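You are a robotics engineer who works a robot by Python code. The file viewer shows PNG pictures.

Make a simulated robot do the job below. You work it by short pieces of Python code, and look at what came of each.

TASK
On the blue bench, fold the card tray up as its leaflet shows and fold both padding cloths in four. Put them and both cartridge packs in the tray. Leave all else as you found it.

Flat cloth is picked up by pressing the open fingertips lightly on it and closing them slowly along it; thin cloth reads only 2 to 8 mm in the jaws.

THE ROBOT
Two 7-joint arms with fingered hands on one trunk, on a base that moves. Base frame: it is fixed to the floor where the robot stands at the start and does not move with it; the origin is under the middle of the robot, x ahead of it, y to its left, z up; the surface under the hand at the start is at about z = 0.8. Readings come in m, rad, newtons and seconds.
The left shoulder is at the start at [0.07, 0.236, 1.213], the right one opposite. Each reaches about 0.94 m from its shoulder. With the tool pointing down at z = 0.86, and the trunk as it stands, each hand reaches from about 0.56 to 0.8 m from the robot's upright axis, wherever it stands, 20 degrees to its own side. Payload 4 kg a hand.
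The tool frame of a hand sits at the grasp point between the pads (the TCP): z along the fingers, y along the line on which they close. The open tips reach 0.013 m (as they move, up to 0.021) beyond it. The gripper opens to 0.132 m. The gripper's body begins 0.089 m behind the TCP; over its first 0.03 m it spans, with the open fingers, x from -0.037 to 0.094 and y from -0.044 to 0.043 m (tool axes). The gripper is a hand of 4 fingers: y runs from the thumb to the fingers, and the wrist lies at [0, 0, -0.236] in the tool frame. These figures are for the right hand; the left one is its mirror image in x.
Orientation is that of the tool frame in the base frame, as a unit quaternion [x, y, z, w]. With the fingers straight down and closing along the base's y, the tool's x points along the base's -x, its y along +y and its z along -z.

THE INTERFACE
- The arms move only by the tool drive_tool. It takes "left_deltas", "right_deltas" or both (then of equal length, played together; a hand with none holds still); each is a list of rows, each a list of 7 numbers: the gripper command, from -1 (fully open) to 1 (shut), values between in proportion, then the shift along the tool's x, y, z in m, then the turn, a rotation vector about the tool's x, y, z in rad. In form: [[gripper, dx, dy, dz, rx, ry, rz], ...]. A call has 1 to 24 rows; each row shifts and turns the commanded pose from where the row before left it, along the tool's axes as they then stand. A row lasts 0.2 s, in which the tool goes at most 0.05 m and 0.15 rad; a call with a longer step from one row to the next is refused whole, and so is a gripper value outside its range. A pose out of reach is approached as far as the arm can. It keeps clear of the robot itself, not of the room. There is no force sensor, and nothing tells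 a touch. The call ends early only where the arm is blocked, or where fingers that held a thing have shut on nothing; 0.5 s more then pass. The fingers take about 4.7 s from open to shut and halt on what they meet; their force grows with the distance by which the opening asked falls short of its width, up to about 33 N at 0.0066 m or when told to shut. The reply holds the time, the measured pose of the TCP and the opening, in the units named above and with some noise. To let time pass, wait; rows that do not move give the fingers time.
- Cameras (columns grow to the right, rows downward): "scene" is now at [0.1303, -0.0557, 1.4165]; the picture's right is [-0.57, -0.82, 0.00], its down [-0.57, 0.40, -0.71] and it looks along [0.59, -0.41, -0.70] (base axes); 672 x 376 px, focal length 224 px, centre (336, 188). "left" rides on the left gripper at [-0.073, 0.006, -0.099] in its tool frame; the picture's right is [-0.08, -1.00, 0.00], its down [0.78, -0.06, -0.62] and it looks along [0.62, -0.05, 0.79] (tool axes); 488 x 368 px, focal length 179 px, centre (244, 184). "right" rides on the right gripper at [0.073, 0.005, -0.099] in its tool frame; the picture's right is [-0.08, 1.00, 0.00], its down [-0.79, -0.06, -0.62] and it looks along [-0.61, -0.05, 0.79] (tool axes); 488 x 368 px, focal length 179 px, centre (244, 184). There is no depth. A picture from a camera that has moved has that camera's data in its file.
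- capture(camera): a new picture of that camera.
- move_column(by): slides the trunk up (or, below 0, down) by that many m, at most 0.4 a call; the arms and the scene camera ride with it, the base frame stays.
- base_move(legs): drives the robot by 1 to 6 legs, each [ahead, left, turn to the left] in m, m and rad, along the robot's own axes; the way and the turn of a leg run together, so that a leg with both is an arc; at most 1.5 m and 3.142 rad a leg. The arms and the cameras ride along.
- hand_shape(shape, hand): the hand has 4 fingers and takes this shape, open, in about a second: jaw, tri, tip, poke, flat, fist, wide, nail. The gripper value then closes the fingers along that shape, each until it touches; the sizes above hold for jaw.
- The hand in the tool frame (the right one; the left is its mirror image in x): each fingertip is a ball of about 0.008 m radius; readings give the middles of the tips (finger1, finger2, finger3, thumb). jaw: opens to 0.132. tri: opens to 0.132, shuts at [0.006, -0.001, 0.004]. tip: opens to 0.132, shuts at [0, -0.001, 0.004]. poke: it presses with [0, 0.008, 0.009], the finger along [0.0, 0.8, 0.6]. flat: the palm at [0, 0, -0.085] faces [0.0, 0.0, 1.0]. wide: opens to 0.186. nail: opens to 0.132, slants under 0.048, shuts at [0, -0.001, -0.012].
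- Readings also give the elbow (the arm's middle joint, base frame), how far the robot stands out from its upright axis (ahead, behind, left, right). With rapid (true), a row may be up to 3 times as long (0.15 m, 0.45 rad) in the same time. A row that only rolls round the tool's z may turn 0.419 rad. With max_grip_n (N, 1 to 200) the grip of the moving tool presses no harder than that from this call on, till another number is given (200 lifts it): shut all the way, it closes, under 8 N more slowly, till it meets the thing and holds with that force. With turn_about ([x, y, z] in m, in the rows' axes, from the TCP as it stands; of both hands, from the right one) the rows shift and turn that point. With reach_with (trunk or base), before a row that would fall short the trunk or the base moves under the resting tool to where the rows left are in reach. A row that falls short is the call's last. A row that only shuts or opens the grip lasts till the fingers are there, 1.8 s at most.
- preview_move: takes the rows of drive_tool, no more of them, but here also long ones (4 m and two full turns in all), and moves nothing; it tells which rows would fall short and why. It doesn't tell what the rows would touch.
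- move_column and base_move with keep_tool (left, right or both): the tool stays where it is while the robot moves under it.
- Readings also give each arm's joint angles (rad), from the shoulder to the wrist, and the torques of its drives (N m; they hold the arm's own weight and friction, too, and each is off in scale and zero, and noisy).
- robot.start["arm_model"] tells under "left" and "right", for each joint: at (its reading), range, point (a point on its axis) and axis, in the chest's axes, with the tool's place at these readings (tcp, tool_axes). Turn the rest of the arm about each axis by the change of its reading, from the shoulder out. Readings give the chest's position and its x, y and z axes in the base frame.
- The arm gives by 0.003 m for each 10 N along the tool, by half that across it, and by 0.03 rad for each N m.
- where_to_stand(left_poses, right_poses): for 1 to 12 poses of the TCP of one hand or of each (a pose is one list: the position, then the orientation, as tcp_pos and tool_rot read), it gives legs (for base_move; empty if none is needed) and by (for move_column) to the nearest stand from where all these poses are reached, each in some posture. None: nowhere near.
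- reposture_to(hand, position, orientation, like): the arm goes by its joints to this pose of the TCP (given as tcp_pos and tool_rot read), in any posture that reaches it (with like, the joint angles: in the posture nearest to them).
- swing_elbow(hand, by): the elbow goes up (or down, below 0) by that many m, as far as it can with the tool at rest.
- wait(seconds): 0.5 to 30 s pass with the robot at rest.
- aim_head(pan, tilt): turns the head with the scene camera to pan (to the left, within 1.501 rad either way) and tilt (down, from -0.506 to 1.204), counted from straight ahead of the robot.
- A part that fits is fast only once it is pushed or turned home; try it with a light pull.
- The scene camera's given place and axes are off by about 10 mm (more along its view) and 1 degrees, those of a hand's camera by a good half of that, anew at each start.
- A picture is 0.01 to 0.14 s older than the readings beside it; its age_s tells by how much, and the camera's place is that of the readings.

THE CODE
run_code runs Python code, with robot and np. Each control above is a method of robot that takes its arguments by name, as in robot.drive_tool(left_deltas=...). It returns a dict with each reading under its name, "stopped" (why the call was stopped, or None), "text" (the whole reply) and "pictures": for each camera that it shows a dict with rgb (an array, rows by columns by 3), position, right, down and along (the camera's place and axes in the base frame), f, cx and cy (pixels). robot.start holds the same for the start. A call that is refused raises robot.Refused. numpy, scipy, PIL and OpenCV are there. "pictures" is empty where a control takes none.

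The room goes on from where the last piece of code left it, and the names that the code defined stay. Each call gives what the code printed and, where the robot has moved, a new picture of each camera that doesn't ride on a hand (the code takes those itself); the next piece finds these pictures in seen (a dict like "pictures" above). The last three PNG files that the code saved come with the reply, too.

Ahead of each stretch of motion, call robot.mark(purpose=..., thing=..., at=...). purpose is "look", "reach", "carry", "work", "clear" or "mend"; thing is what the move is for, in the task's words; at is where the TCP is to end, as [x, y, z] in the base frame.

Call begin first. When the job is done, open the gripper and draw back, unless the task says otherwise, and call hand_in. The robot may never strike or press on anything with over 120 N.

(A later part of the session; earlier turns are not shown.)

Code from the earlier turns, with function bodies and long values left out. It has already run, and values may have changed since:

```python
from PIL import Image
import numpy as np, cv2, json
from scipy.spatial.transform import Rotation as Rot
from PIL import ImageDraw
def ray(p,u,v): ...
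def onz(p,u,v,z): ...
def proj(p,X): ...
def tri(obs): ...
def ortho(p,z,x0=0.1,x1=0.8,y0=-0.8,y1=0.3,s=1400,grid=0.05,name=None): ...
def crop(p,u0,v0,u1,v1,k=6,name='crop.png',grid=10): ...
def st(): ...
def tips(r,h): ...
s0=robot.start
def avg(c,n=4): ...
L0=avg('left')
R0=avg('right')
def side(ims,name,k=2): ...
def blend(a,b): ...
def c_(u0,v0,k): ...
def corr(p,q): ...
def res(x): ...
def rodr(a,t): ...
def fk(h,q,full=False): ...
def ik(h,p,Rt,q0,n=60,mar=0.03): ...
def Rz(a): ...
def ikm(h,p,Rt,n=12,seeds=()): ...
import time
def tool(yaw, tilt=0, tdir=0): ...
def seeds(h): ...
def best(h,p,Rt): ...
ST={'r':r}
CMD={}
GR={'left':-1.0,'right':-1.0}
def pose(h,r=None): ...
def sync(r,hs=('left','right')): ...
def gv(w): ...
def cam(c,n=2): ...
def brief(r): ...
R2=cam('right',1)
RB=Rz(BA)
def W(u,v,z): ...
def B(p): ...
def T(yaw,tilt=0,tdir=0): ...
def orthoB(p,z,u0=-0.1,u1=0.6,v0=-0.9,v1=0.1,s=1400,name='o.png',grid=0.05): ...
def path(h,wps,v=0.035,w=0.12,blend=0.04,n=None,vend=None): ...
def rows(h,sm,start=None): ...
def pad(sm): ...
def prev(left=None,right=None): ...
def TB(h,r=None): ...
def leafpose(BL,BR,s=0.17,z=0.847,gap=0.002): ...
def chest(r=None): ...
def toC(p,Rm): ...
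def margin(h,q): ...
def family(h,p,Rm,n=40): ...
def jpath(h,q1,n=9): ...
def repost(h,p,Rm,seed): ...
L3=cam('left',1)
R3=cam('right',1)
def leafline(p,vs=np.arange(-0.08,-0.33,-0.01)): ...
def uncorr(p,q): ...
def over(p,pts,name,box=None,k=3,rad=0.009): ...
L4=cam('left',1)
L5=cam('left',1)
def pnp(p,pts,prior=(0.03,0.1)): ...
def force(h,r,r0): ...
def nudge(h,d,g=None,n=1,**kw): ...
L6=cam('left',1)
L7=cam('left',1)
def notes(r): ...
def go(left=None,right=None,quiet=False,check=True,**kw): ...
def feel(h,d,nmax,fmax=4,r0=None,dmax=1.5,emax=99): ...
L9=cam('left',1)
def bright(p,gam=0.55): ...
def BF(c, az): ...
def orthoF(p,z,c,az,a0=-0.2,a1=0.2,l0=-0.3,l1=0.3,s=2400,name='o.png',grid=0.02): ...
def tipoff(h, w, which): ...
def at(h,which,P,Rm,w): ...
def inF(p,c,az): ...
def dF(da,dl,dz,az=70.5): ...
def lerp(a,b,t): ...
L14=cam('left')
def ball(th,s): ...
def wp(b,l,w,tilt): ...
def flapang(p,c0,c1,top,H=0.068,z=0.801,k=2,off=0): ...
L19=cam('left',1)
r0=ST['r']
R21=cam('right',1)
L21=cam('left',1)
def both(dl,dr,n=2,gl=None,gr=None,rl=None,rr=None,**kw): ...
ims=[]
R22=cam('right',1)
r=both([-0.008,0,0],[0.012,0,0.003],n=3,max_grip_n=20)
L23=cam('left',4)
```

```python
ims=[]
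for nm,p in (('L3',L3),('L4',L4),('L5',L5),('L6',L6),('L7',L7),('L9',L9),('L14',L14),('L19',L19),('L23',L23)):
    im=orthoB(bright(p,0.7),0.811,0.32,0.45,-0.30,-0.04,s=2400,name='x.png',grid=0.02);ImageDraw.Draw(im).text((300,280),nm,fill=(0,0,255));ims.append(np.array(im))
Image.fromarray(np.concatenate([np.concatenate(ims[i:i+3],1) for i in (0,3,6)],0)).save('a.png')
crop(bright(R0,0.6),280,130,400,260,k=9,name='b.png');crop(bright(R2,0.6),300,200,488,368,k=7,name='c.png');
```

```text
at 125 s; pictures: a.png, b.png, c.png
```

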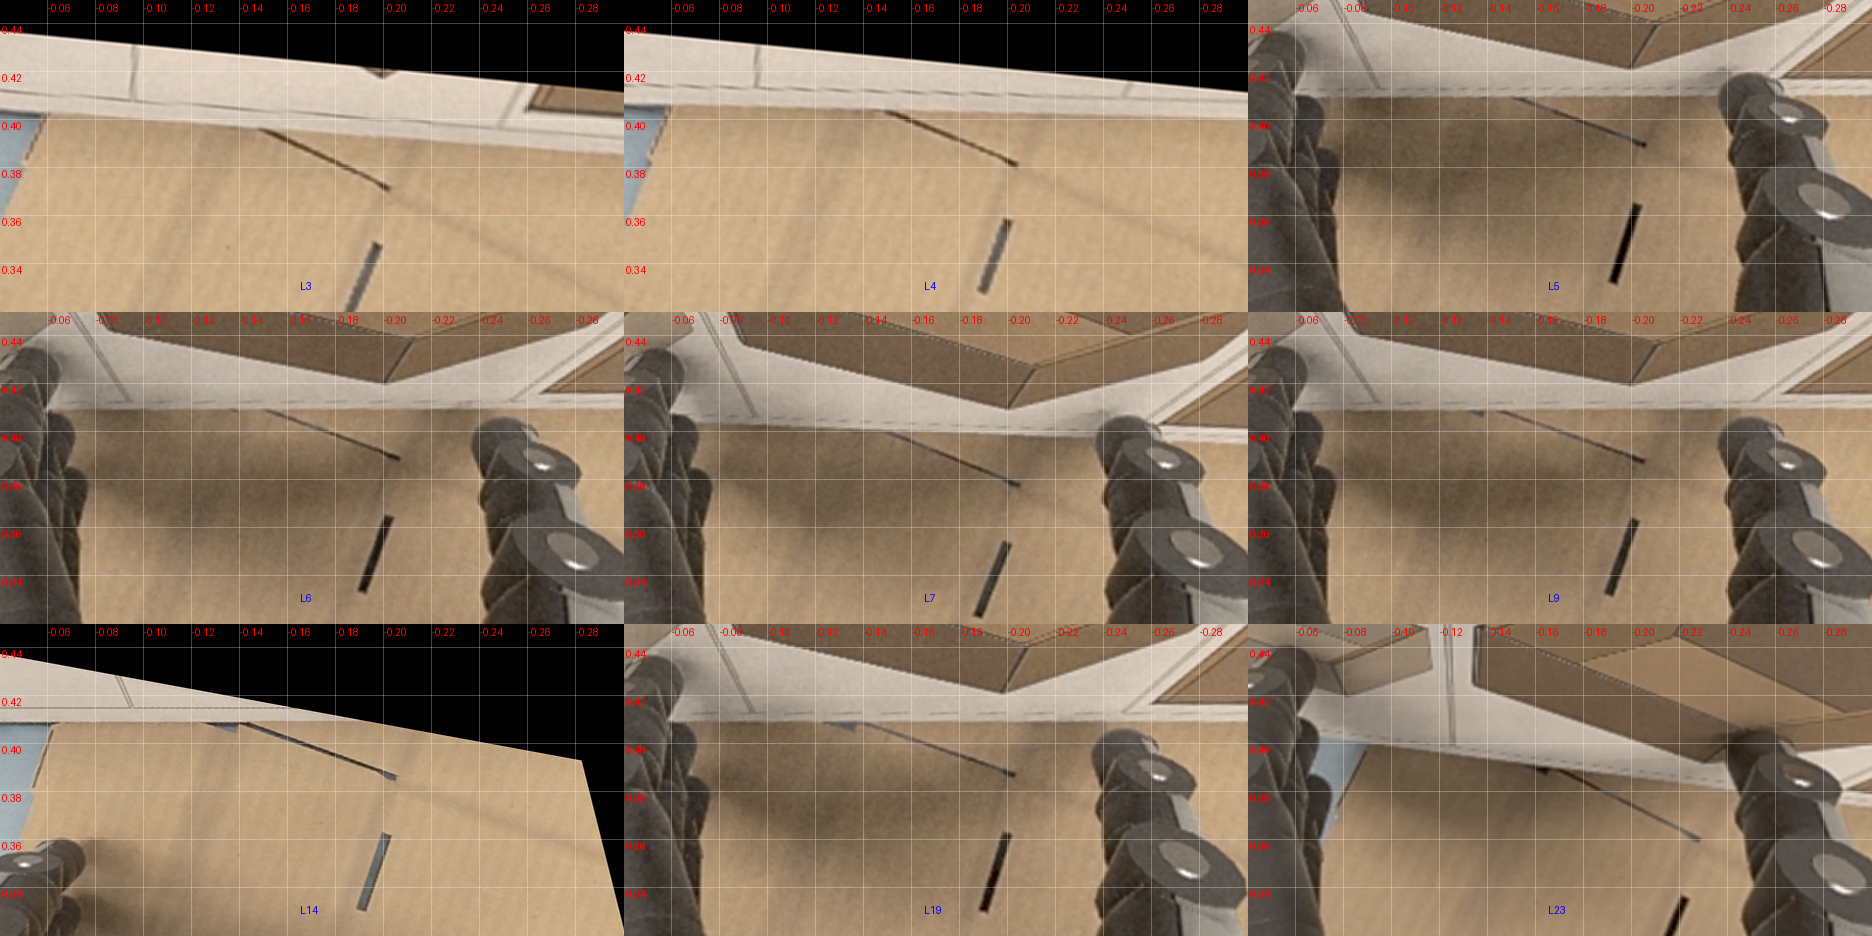

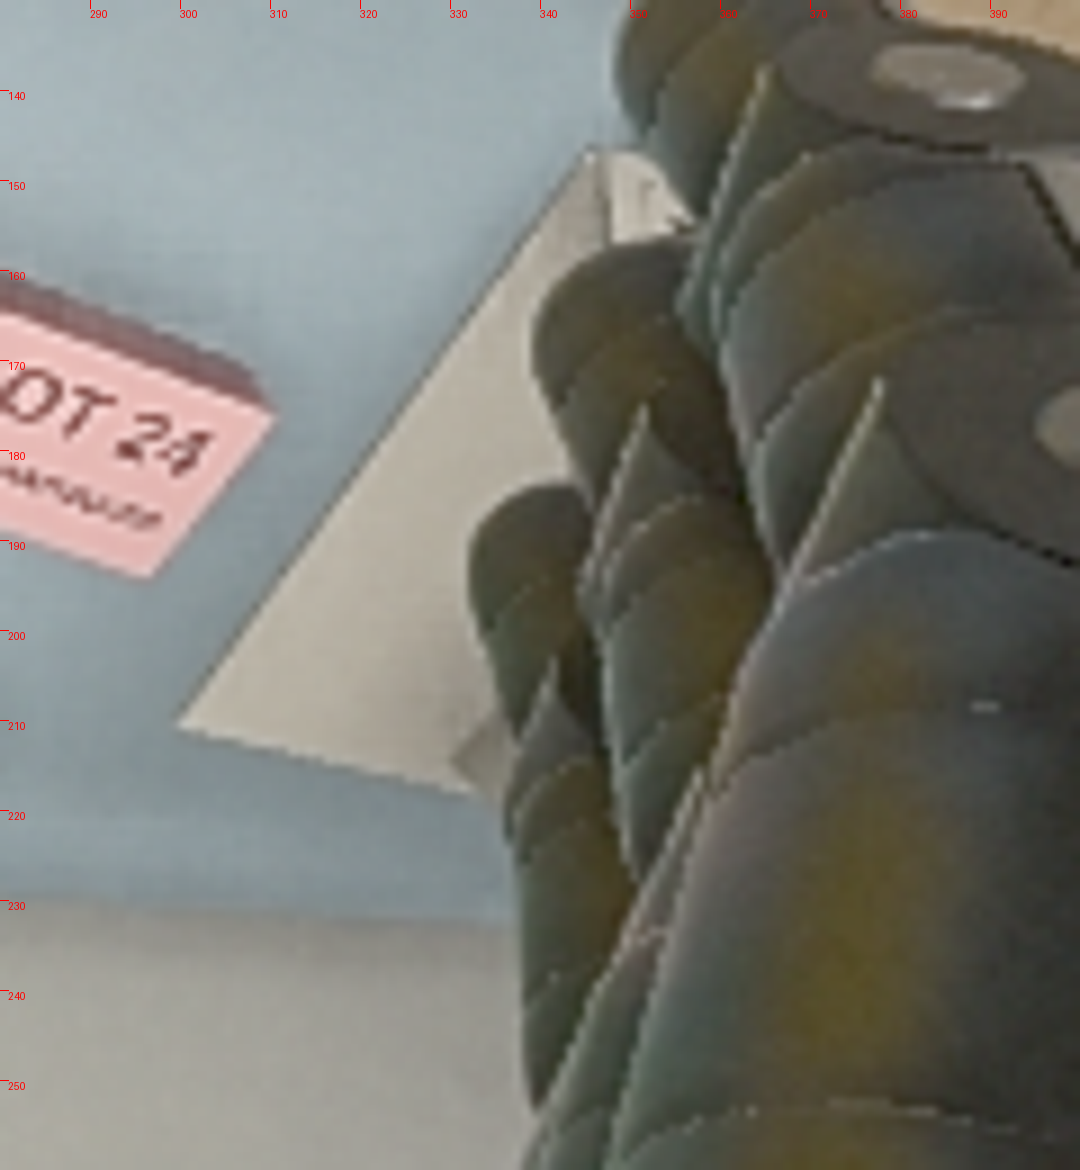

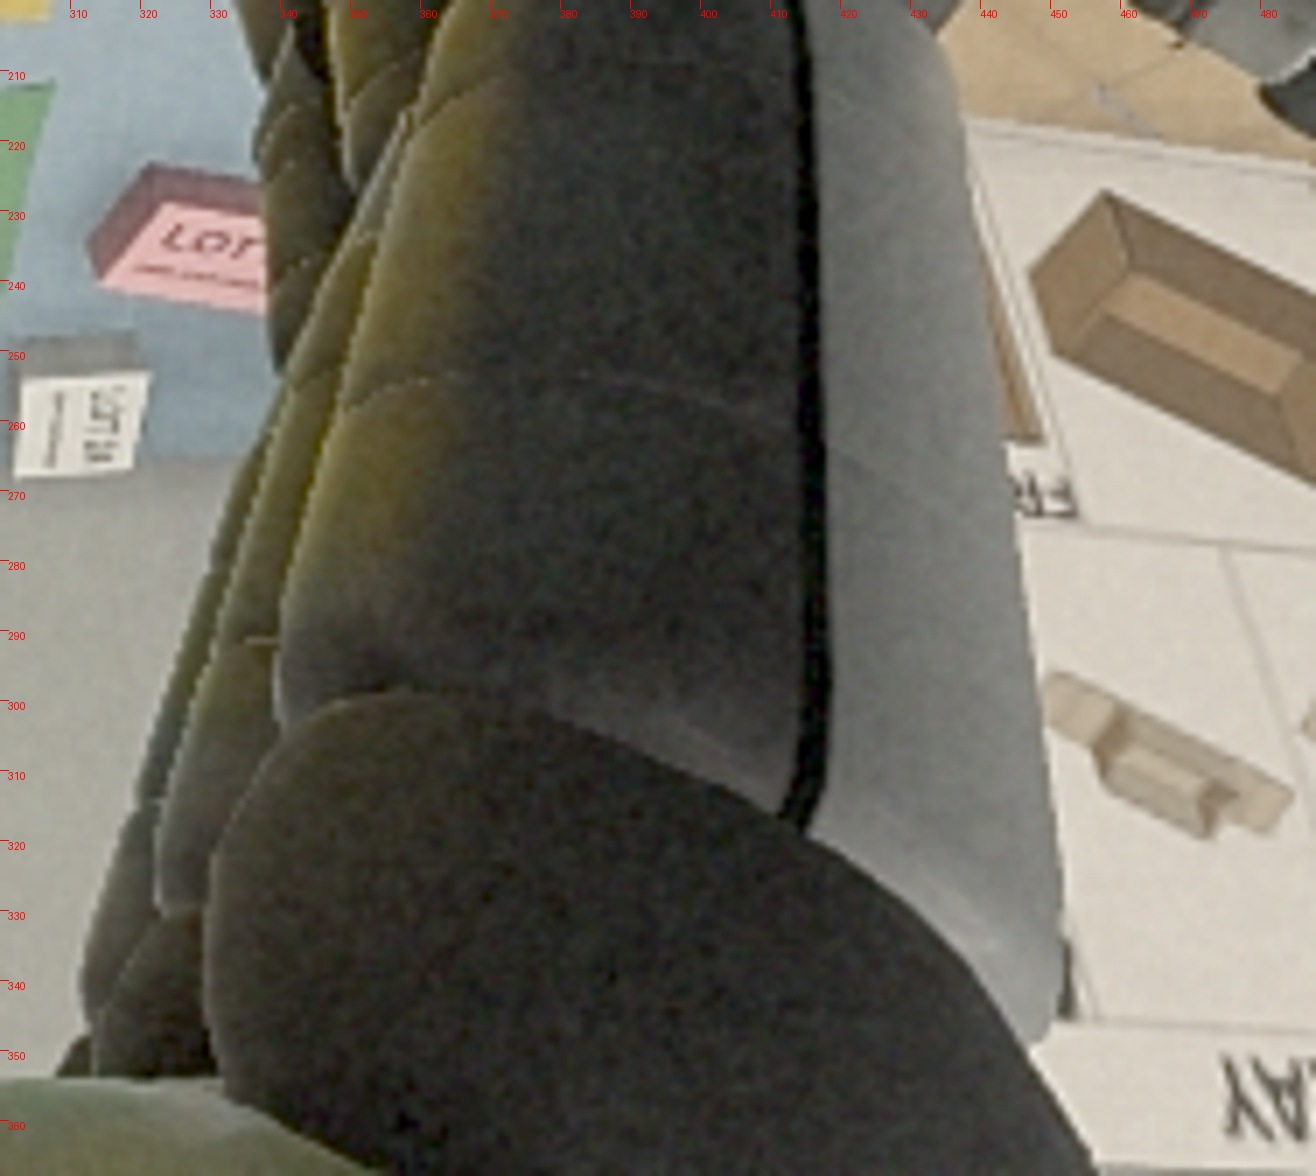

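```python
robot.mark(purpose='mend',thing='card tray (jammed in the leaflet foot)',at=list(map(float,W(0.35,-0.17,0.84))))
r=both([-0.02,0,0.004],[0.003,0,0],n=3)
r=robot.base_move(legs=[[0.07,0,0]],keep_tool='both');ST['r']=r;brief(r);print(notes(r),r['robot x, y, heading'],B(r['right_elbow']),B(r['left_elbow']))
sync(r)
L24=cam('left',2)
orthoB(bright(L24,0.7),0.812,0.28,0.45,-0.36,-0.04,s=4000,name='a.png',grid=0.02);
```

```text
t 128.7 stopped None
left [ 0.5802 -0.0035  0.8622] err mm [-1.1  0.7  1.2] rot [-0.    -0.005 -0.004] w 0.1313 q [ 0.33  0.09 -0.43  1.19 -0.01 -0.97  2.  ] tau [11.91, -0.87, 0.1, 10.27, 0.31, 0.28, -0.01]
right [ 0.3424 -0.0532  0.8276] err mm [-2.7 -0.1 -1.4] rot [-0.007  0.004 -0.004] w 0.0013 q [ 0.33  0.03 -0.94  1.3  -0.56 -1.39  1.8 ] tau [10.67, -5.71, 1.58, 7.2, -0.27, 0.03, -0.11]
[] [-0.0949, -0.0295, -0.16] [-0.0844 -0.5068  1.1339] [-0.0752 -0.0324  1.138 ]
at 129 s; pictures: scene, a.png
```

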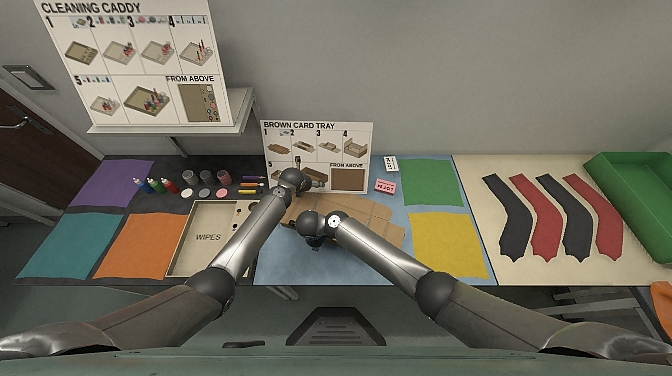

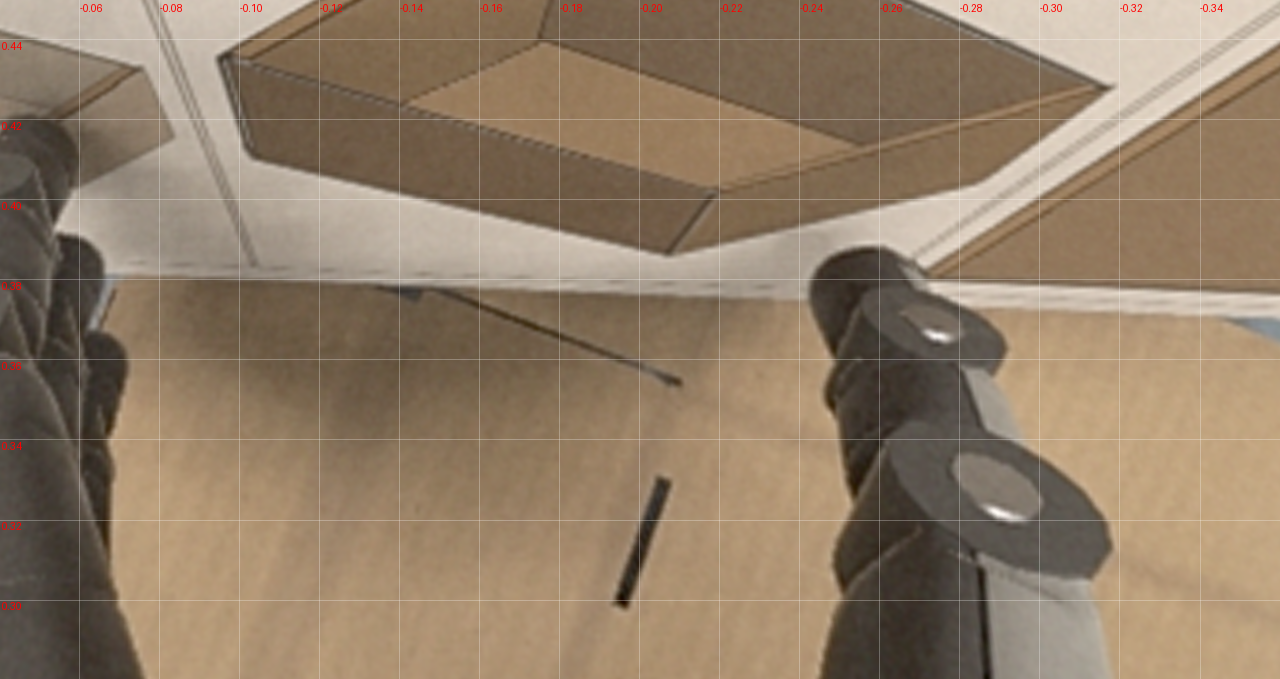

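```python
RLp=rodr(RB@np.array([1.,0,0]),np.radians(8))@T(95,18,0)
pp=at('left','thumb',W(0.365,-0.216,0.828),RLp,0.132)
print([np.round(B(pp[0]+RLp@np.array(t)),3) for t in s0['left_fingertips']],B(pp[0]-0.236*RLp[:,2]))
r=go(left=path('left',[pp],v=0.012,w=0.08));rf=r
L25=cam('left',1);R25=cam('right',2)
for i in range(9):
    r=nudge('left',[0.0005,-0.0003,-0.003]);F=force('left',r,rf)
    print(np.round(TB('left')[3],4),np.round(TB('left')[2,2],4),'F',np.round(F,1),'err',np.round(RB.T@(pose('left')[0]-CMD['left'][0])*1000,1),r['left_fingertips'][3],'FR',np.round(force('right',r,rf),1))
    if F[2]>28:break
L26=cam('left',1);R26=cam('right',2)
side([bright(L25,0.7)['rgb'],bright(L26,0.7)['rgb']],'a.png');side([bright(R25,0.7)['rgb'],bright(R26,0.7)['rgb']],'b.png')
```

```text
[array([ 0.376, -0.066,  0.851]), array([ 0.353, -0.068,  0.844]), array([ 0.332, -0.069,  0.837]), array([ 0.365, -0.216,  0.828])] [ 0.2846 -0.173   1.0625]
t 132.7 stopped None
left [0.5605 0.0098 0.8405] err mm [0.2 0.1 0.3] rot [-0.003  0.001 -0.004] w 0.1313 q [ 0.42  0.04 -0.48  1.04  0.08 -1.17  2.01] tau [11.88, -1.18, -0.04, 10.37, 0.14, -0.01, -0.06]
right [ 0.3428 -0.0535  0.8283] err mm [ 0.4 -0.3  0.7] rot [ 0.003 -0.001  0.002] w 0.0013 q [ 0.33  0.03 -0.94  1.31 -0.56 -1.39  1.8 ] tau [10.67, -6.24, 1.69, 6.96, -0.12, -0.03, -0.01]
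[ 0.3644 -0.2176  0.8262] 0.8334 F [-0.3  0.4 -0.7] err [-0.5 -0.4 -0.1] [-0.0001, -0.0762, 0.0026] FR [-0.3 -0.7  0.2]
[ 0.3656 -0.2172  0.8233] 0.8302 F [-0.2  0.1 -1.1] err [ 0.2  0.3 -0.2] [-0.0001, -0.0762, 0.0026] FR [-0.7  0.1  0.8]
[ 0.3656 -0.2182  0.82  ] 0.8272 F [-0.3  0.4 -1.1] err [-0.3 -0.4 -0.3] [-0.0001, -0.0762, 0.0026] FR [-0.2  0.1  0.3]
[ 0.3669 -0.2183  0.8177] 0.8242 F [-1.1 -0.3  2.4] err [ 0.4 -0.1 -0. ] [-0.0001, -0.0762, 0.0026] FR [-0.4  0.3 -0.4]
[ 0.3673 -0.217   0.8156] 0.8225 F [-1.4  1.3  5. ] err [0.3 0.8 2. ] [0.0002, -0.0757, 0.0044] FR [-0.3 -0.7  0.5]
[ 0.3682 -0.2193  0.8156] 0.8209 F [-2.8  1.8  8.8] err [0.2 1.1 4. ] [-0.0001, -0.0778, 0.0038] FR [ 1.  -0.6 -0.8]
[ 0.3688 -0.2193  0.8156] 0.82 F [-3.1  1.3 11.1] err [0.3 1.4 6.5] [-0.0001, -0.0778, 0.0038] FR [ 1.8 -1.1  0.6]
[ 0.3692 -0.2203  0.8154] 0.8183 F [-5.6  1.  15.6] err [0.5 0.8 8.6] [-0.0001, -0.0778, 0.0038] FR [ 3.4 -0.7 -1. ]
[ 0.3699 -0.2206  0.8154] 0.8176 F [-7.2  0.7 19.9] err [ 0.6  0.9 11.3] [-0.0001, -0.0778, 0.0038] FR [ 4.3 -0.4 -2.3]
at 139 s; pictures: scene, a.png, b.png
```

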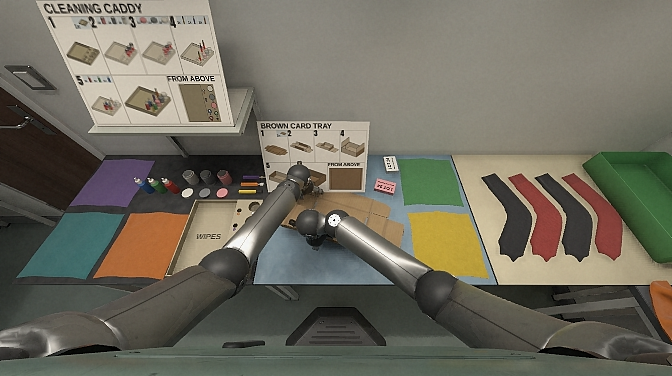

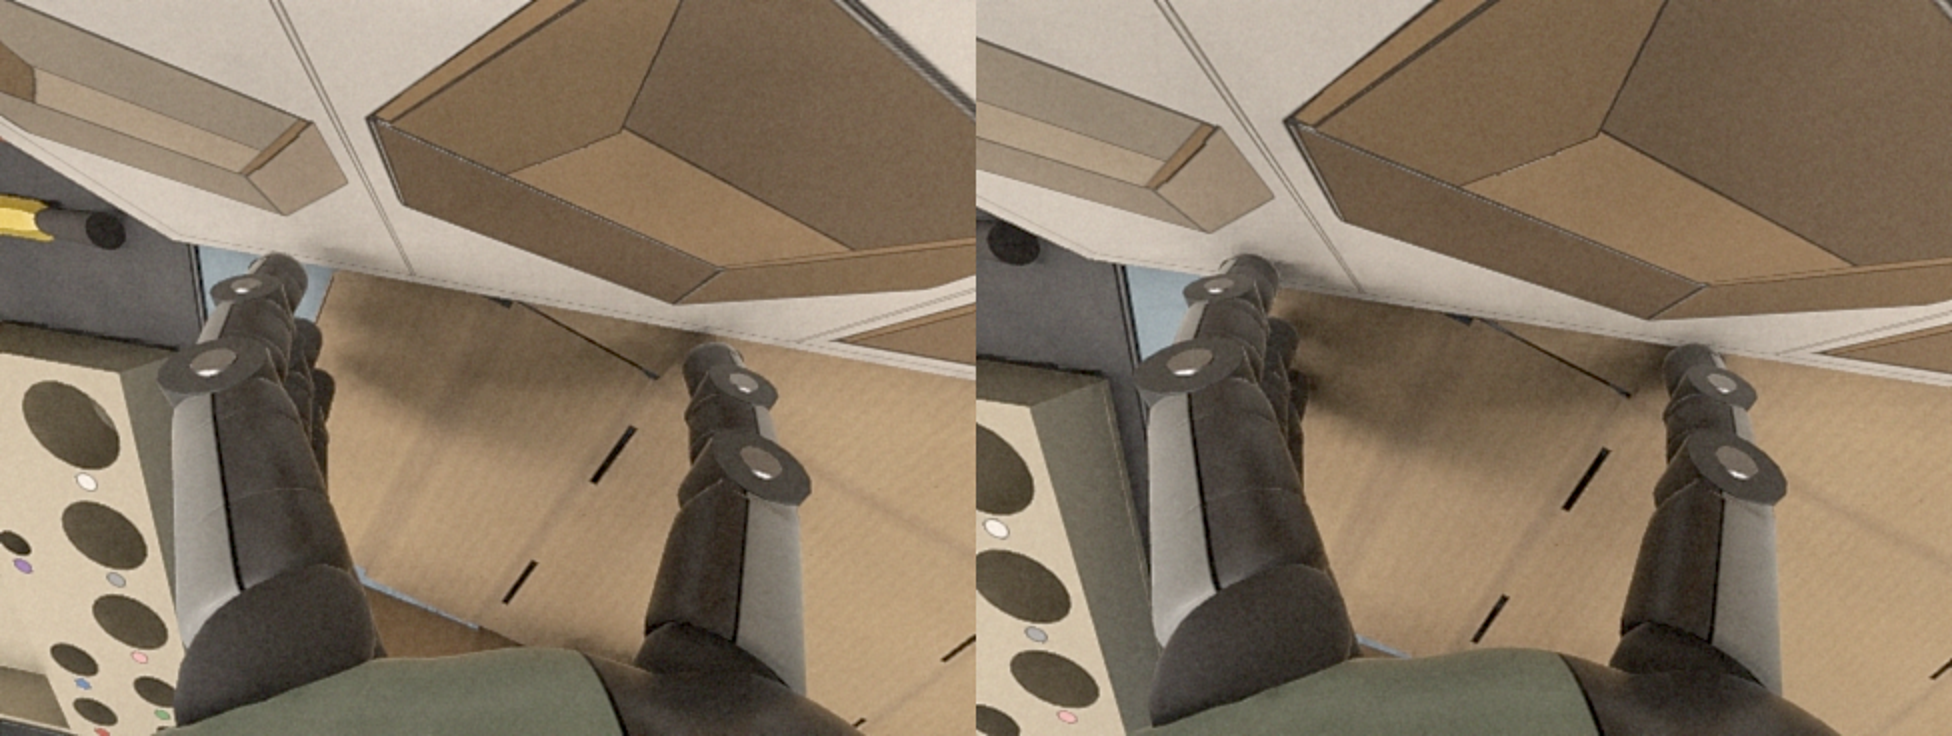

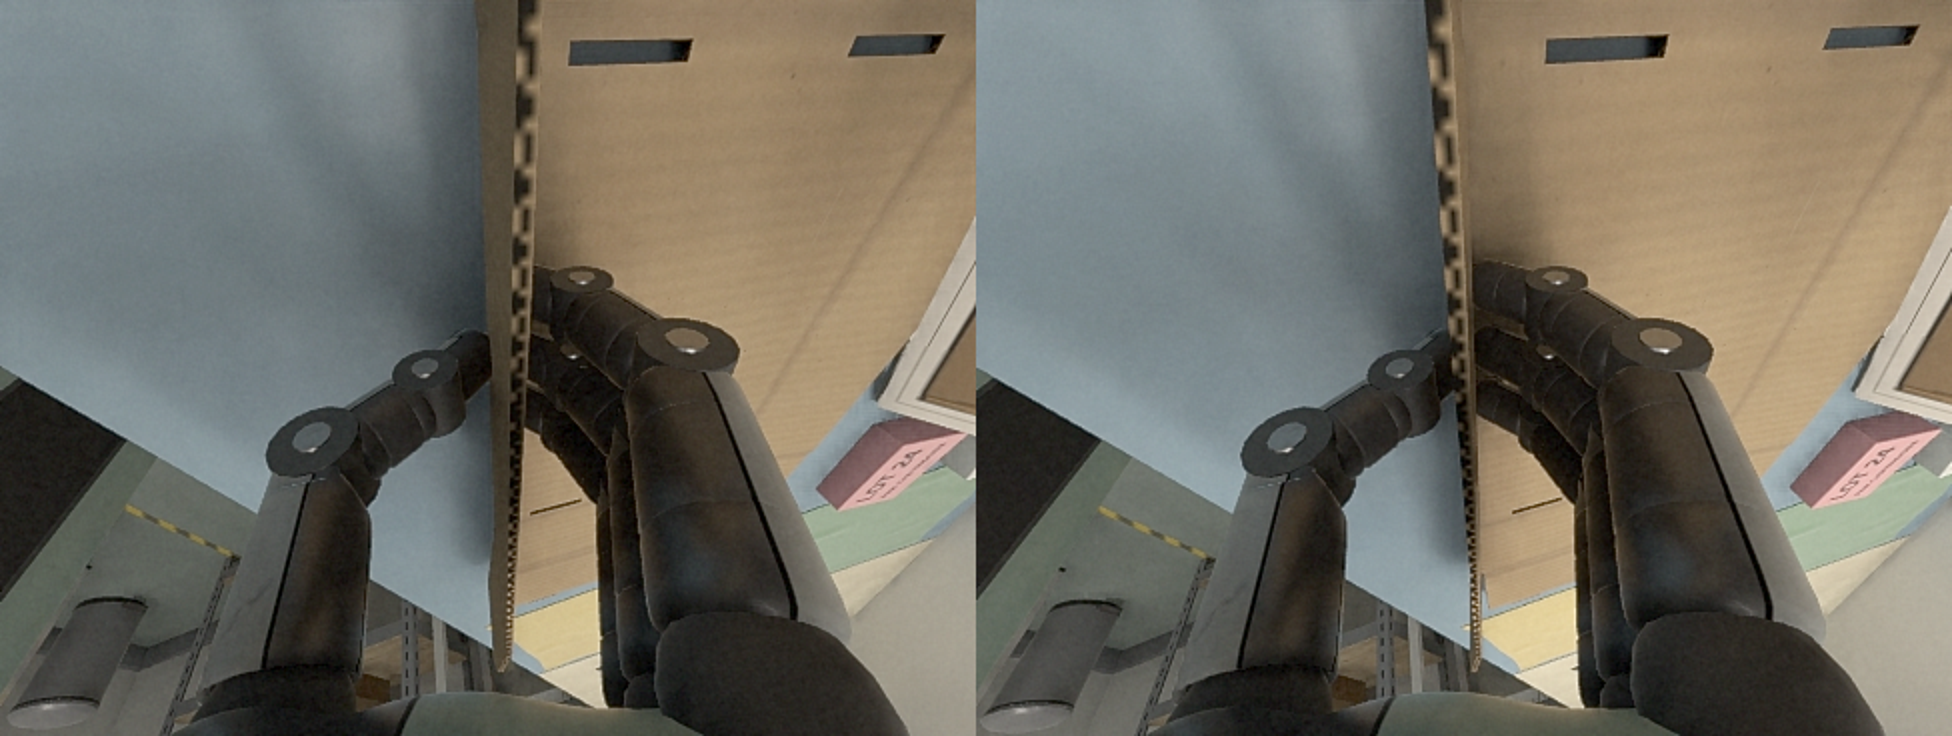

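```python
e0=B(onz(L26,(1090-976)/2,259/2,0.810));e1=B(onz(L26,(1950-976)/2,386/2,0.812));print(e0,e1)
BLn=W(*e0[:2],0.810);BRn=W(*e1[:2],0.810)
pL2,RL2=leafpose(BLn,BRn,s=0.135,z=0.846,gap=0.0)
p,Rm=CMD['left']
r=go(left=path('left',[(p+RB@[-0.004,0,0.022],Rm,-1),(pL2+RB@[-0.004,0,0],RL2,-1)],v=0.012,w=0.08,blend=0.005));r0=r
L27=cam('left',2)
for i in range(6):
    r=both([0.003,0,0],[-0.005,-0.001,0],n=2,max_grip_n=200)
    FR=force('right',r,r0);print(np.round(FR,1),np.round(force('left',r,r0),1),np.round(B(pose('right')[0]),4))
    if FR[0]>20:break
L28=cam('left',2);side([bright(L27,0.7)['rgb'],bright(L28,0.7)['rgb']],'a.png');print(r['time'])
```

```text
[0.3767 0.0109 0.81  ] [ 0.378  -0.3109  0.812 ]
tip gaps [0.     0.0121 0.0237 0.0029]
t 142.6 stopped None
left [0.5755 0.0252 0.8465] err mm [-0.1  0.1  0.5] rot [ 0.004 -0.003  0.003] w 0.1321 q [ 0.3   0.11 -0.43  1.18  0.06 -0.95  2.03] tau [11.37, -0.37, -0.03, 10.22, 0.38, 0.16, -0.04]
right [ 0.343  -0.0534  0.8283] err mm [ 0.6 -0.2  0.7] rot [ 0.003 -0.001  0.002] w 0.0013 q [ 0.33  0.03 -0.94  1.31 -0.56 -1.39  1.8 ] tau [10.58, -6.83, 1.89, 7.06, 0.03, -0.08, 0.03]
[2.3 1.9 2.2] [-4.2 -0.5  2.3] [ 0.1496 -0.2394  0.8288]
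[9. 4. 2.] [-8.3 -3.1  2.2] [ 0.1471 -0.2395  0.8297]
[14.7  5.5  2.1] [-12.4  -4.7   2.1] [ 0.1447 -0.24    0.8309]
[21.7  8.1  0.8] [-17.7  -7.2   4. ] [ 0.1419 -0.2405  0.8311]
145.9
at 146 s; pictures: scene, a.png
```

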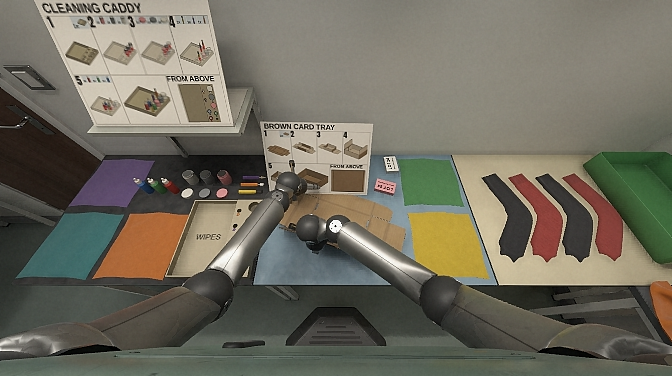

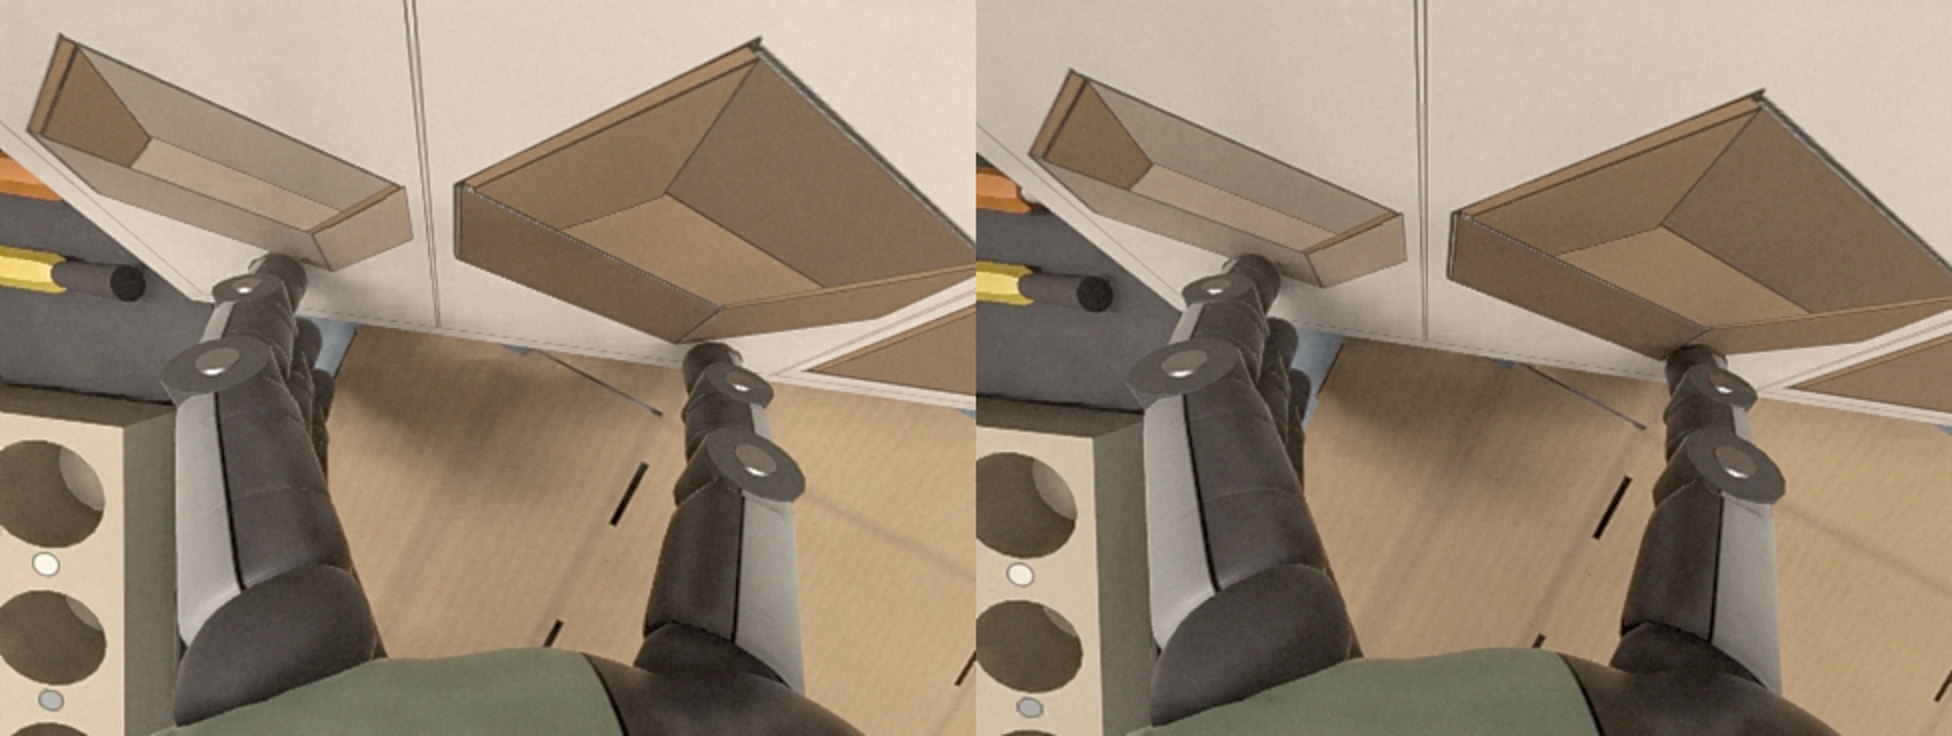

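```python
t=time.time()
r=robot.wait(seconds=20);ST['r']=r;print(time.time()-t)
print(np.round(force('right',r,r0),1),np.round(force('left',r,r0),1),np.round(B(pose('right')[0]),4))
L29=cam('left',2);side([blend(bright(L28,0.7)['rgb'],bright(L29,0.7)['rgb'])],'a.png',3)
```

```text
46.29874610900879
[20.3  5.9 -0.3] [-15.5  -8.7   5.6] [ 0.1407 -0.2418  0.8309]
at 168 s; pictures: scene, a.png
```

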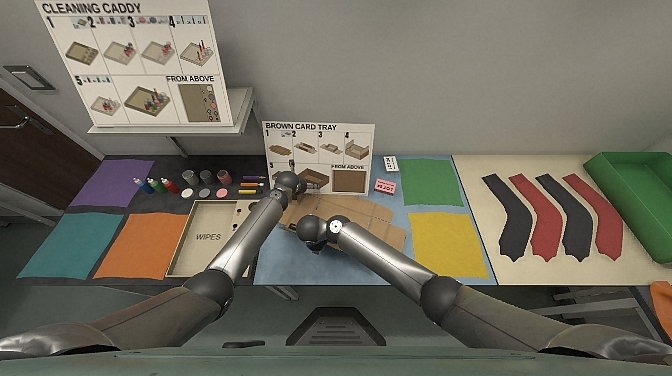

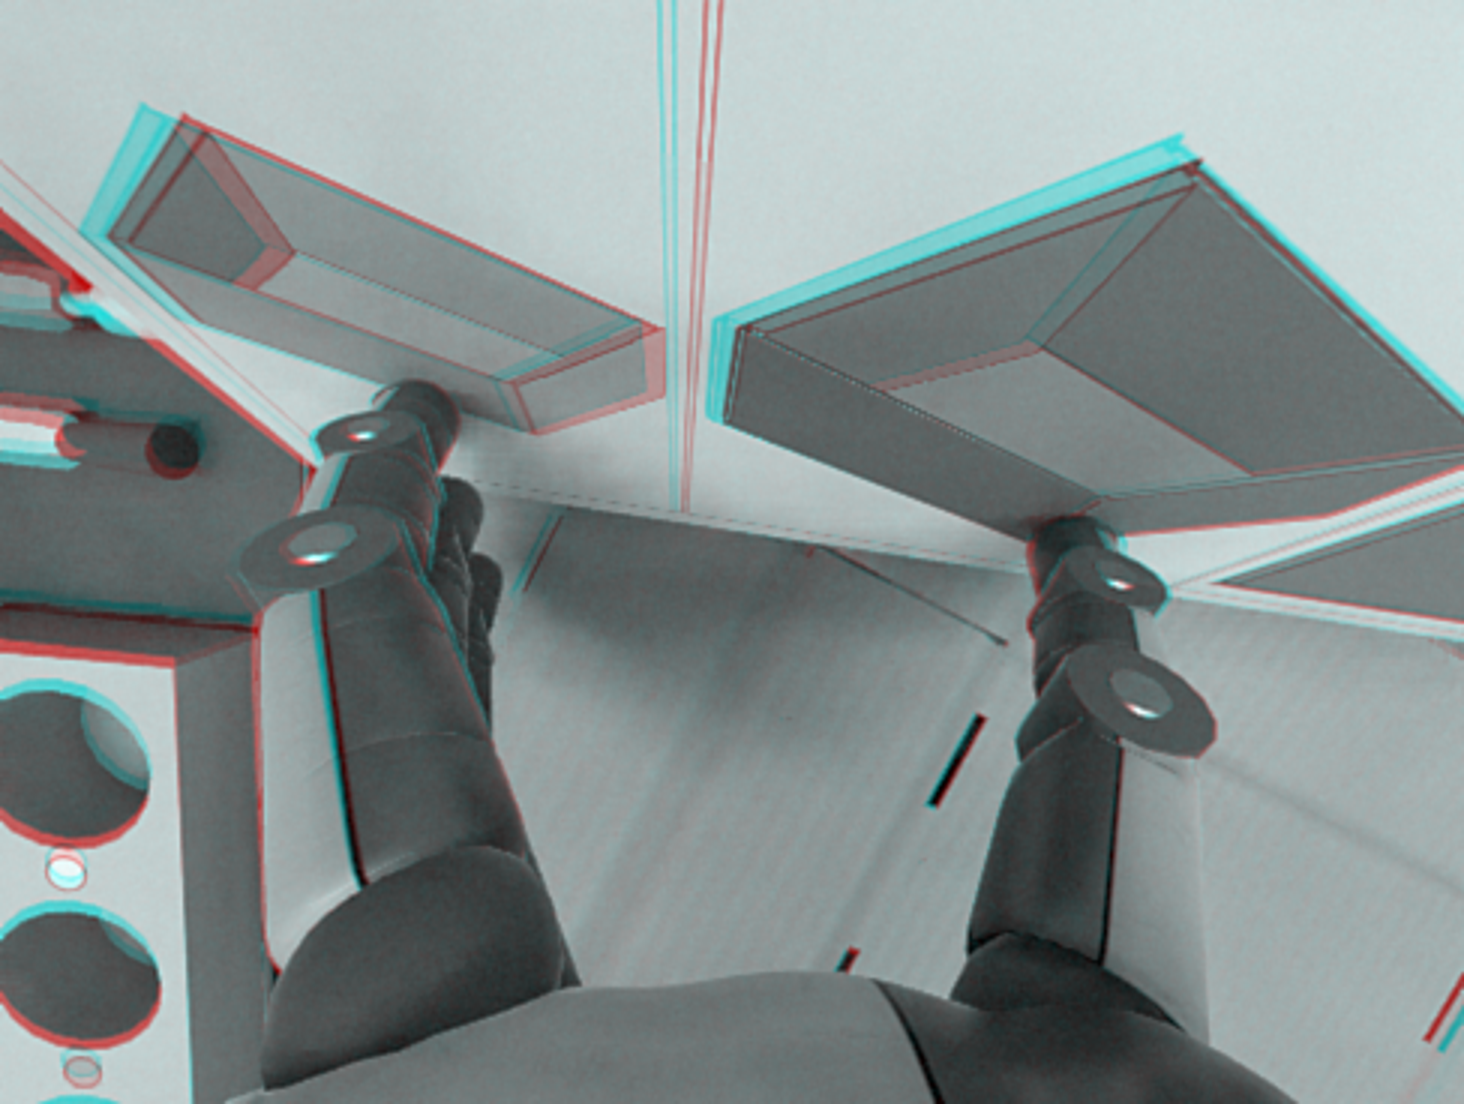

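```python
robot.mark(purpose='mend',thing='card tray (jammed in the leaflet foot)',at=list(map(float,W(0.09,-0.24,0.83))))
r=both([-0.012,0,0],[0.016,0.002,0],n=3,max_grip_n=20)
pl,Rl=CMD['left'];pr,Rr_=CMD['right'];print(B(pl),B(pr))
r=go(path('left',[(pl+RB@[-0.03,0.01,0.02],Rl,-1),(pl+RB@[-0.09,0.02,0.03],Rl,-1)],n=9),path('right',[(W(0.09,-0.24,0.828),Rr_,1)],n=12))
S30=cam('scene');orthoB(S30,0.805,-0.05,0.6,-0.65,0.05,s=1500,name='a.png')
# look pose
for yaw,tilt in ((165,15),(170,25)):
    Rk=T(yaw,tilt,0);pk=W(0.43,-0.56,0.865);q,e=ik('right',*toC(pk,Rk),[0.5,0.1,-0.6,0.8,-0.3,-1,-1.5]);print(q,e,B(pk+Rk@[0.073,0.005,-0.099]))
```

```text
[ 0.3701 -0.1241  0.846 ] [ 0.1487 -0.2412  0.8276]
t 171.9 stopped None
left [0.4896 0.0599 0.876 ] err mm [-0.4  0.5 -0. ] rot [-0.003  0.004  0.001] w 0.1318 q [ 0.04  0.22 -0.41  1.61  0.08 -1.1   2.03] tau [6.74, 2.1, 0.19, 10.48, 0.24, 0.21, -0.03]
right [ 0.2807 -0.0448  0.8284] err mm [ 0.3 -1.   0.4] rot [0.002 0.001 0.002] w 0.0021 q [ 0.23  0.1  -1.01  1.47 -0.52 -1.45  1.84] tau [8.5, -5.26, 1.4, 7.23, -0.19, -0.03, -0.04]
[ 0.8633  0.2244 -0.5112  0.4214 -0.6581 -0.7702 -2.0528] 0.00015058078064483907 [ 0.3815 -0.6292  0.9545]
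[ 0.694   0.3642 -0.6543  0.791  -0.5918 -0.6895 -1.9531] 3.291888929531112e-05 [ 0.3722 -0.631   0.9473]
at 172 s; pictures: scene, a.png
```

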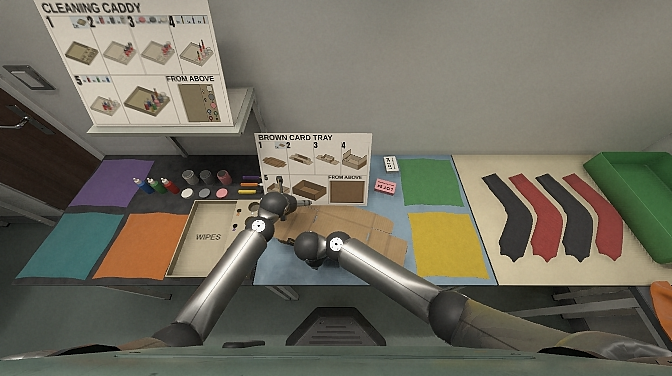

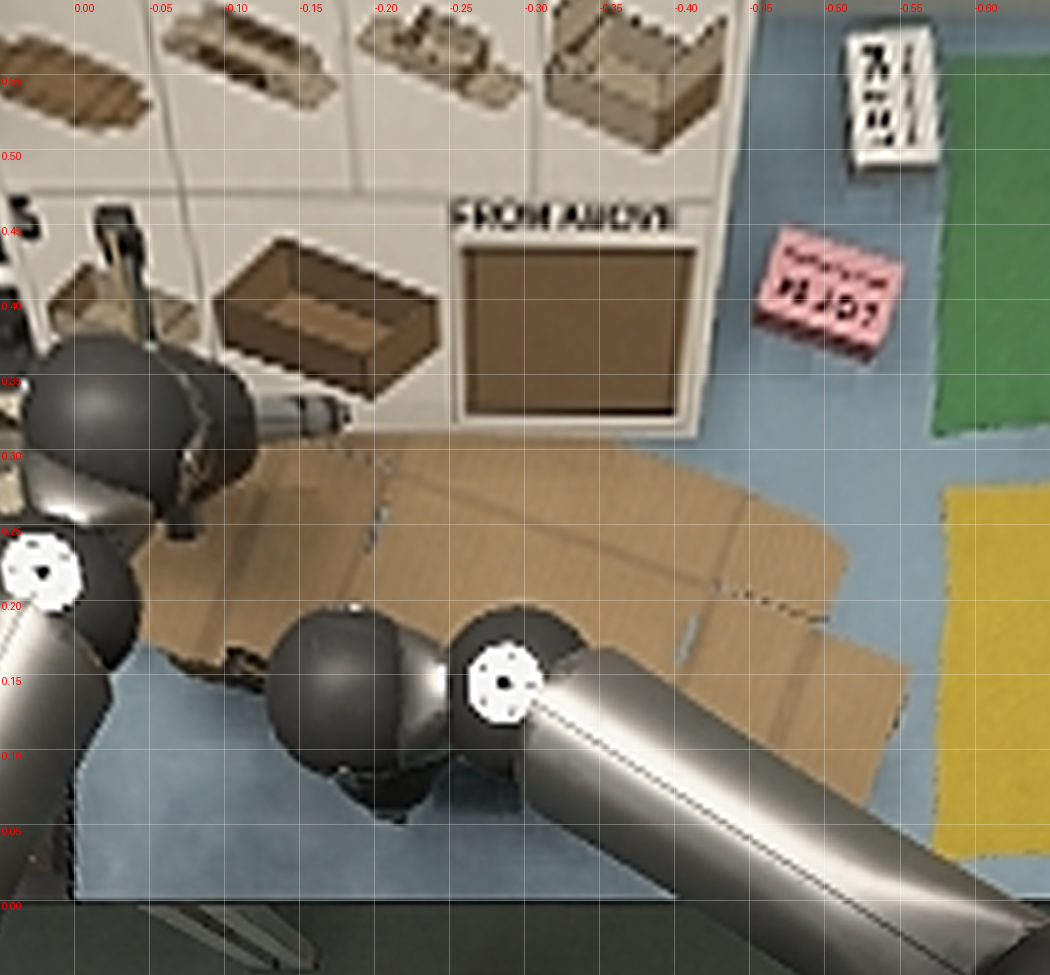

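```python
pk=W(0.43,-0.53,0.875);Rk=T(175,15,0)
robot.mark(purpose='look',thing='card tray (jammed in the leaflet foot)',at=list(map(float,pk)))
pr,Rr_=CMD['right']
sm=path('right',[(pr,Rr_,gv(0.025)),(pr+RB@[-0.012,0,0.075],Rr_,gv(0.04)),(W(0.22,-0.50,0.93),T(80,12,0),gv(0.09)),(W(0.36,-0.56,0.91),T(150,15,0),-1),(pk,Rk,-1)],w=0.145,blend=0.03)
print(len(sm));r=go(right=sm)
R31=cam('right',4);crop(bright(R31,0.6),0,0,488,368,k=3,name='a.png',grid=20);crop(bright(R31,0.5),150,180,350,340,k=8,name='b.png');
```

```text
33
t 181.5 stopped None
left [0.4894 0.0592 0.8762] err mm [-0.6 -0.2  0.2] rot [-0.001  0.004  0.001] w 0.1318 q [ 0.03  0.23 -0.41  1.62  0.09 -1.1   2.03] tau [6.92, 1.92, 0.33, 10.61, 0.25, 0.23, -0.04]
right [ 0.5695 -0.3852  0.8744] err mm [ 0.7 -0.  -0.6] rot [ 0.002  0.003 -0.004] w 0.1318 q [ 0.87  0.24 -0.66  0.52 -0.77 -0.76 -1.99] tau [21.63, 1.37, 2.98, 6.21, 0.05, 0.05, -0.04]
at 182 s; pictures: scene, a.png, b.png
```

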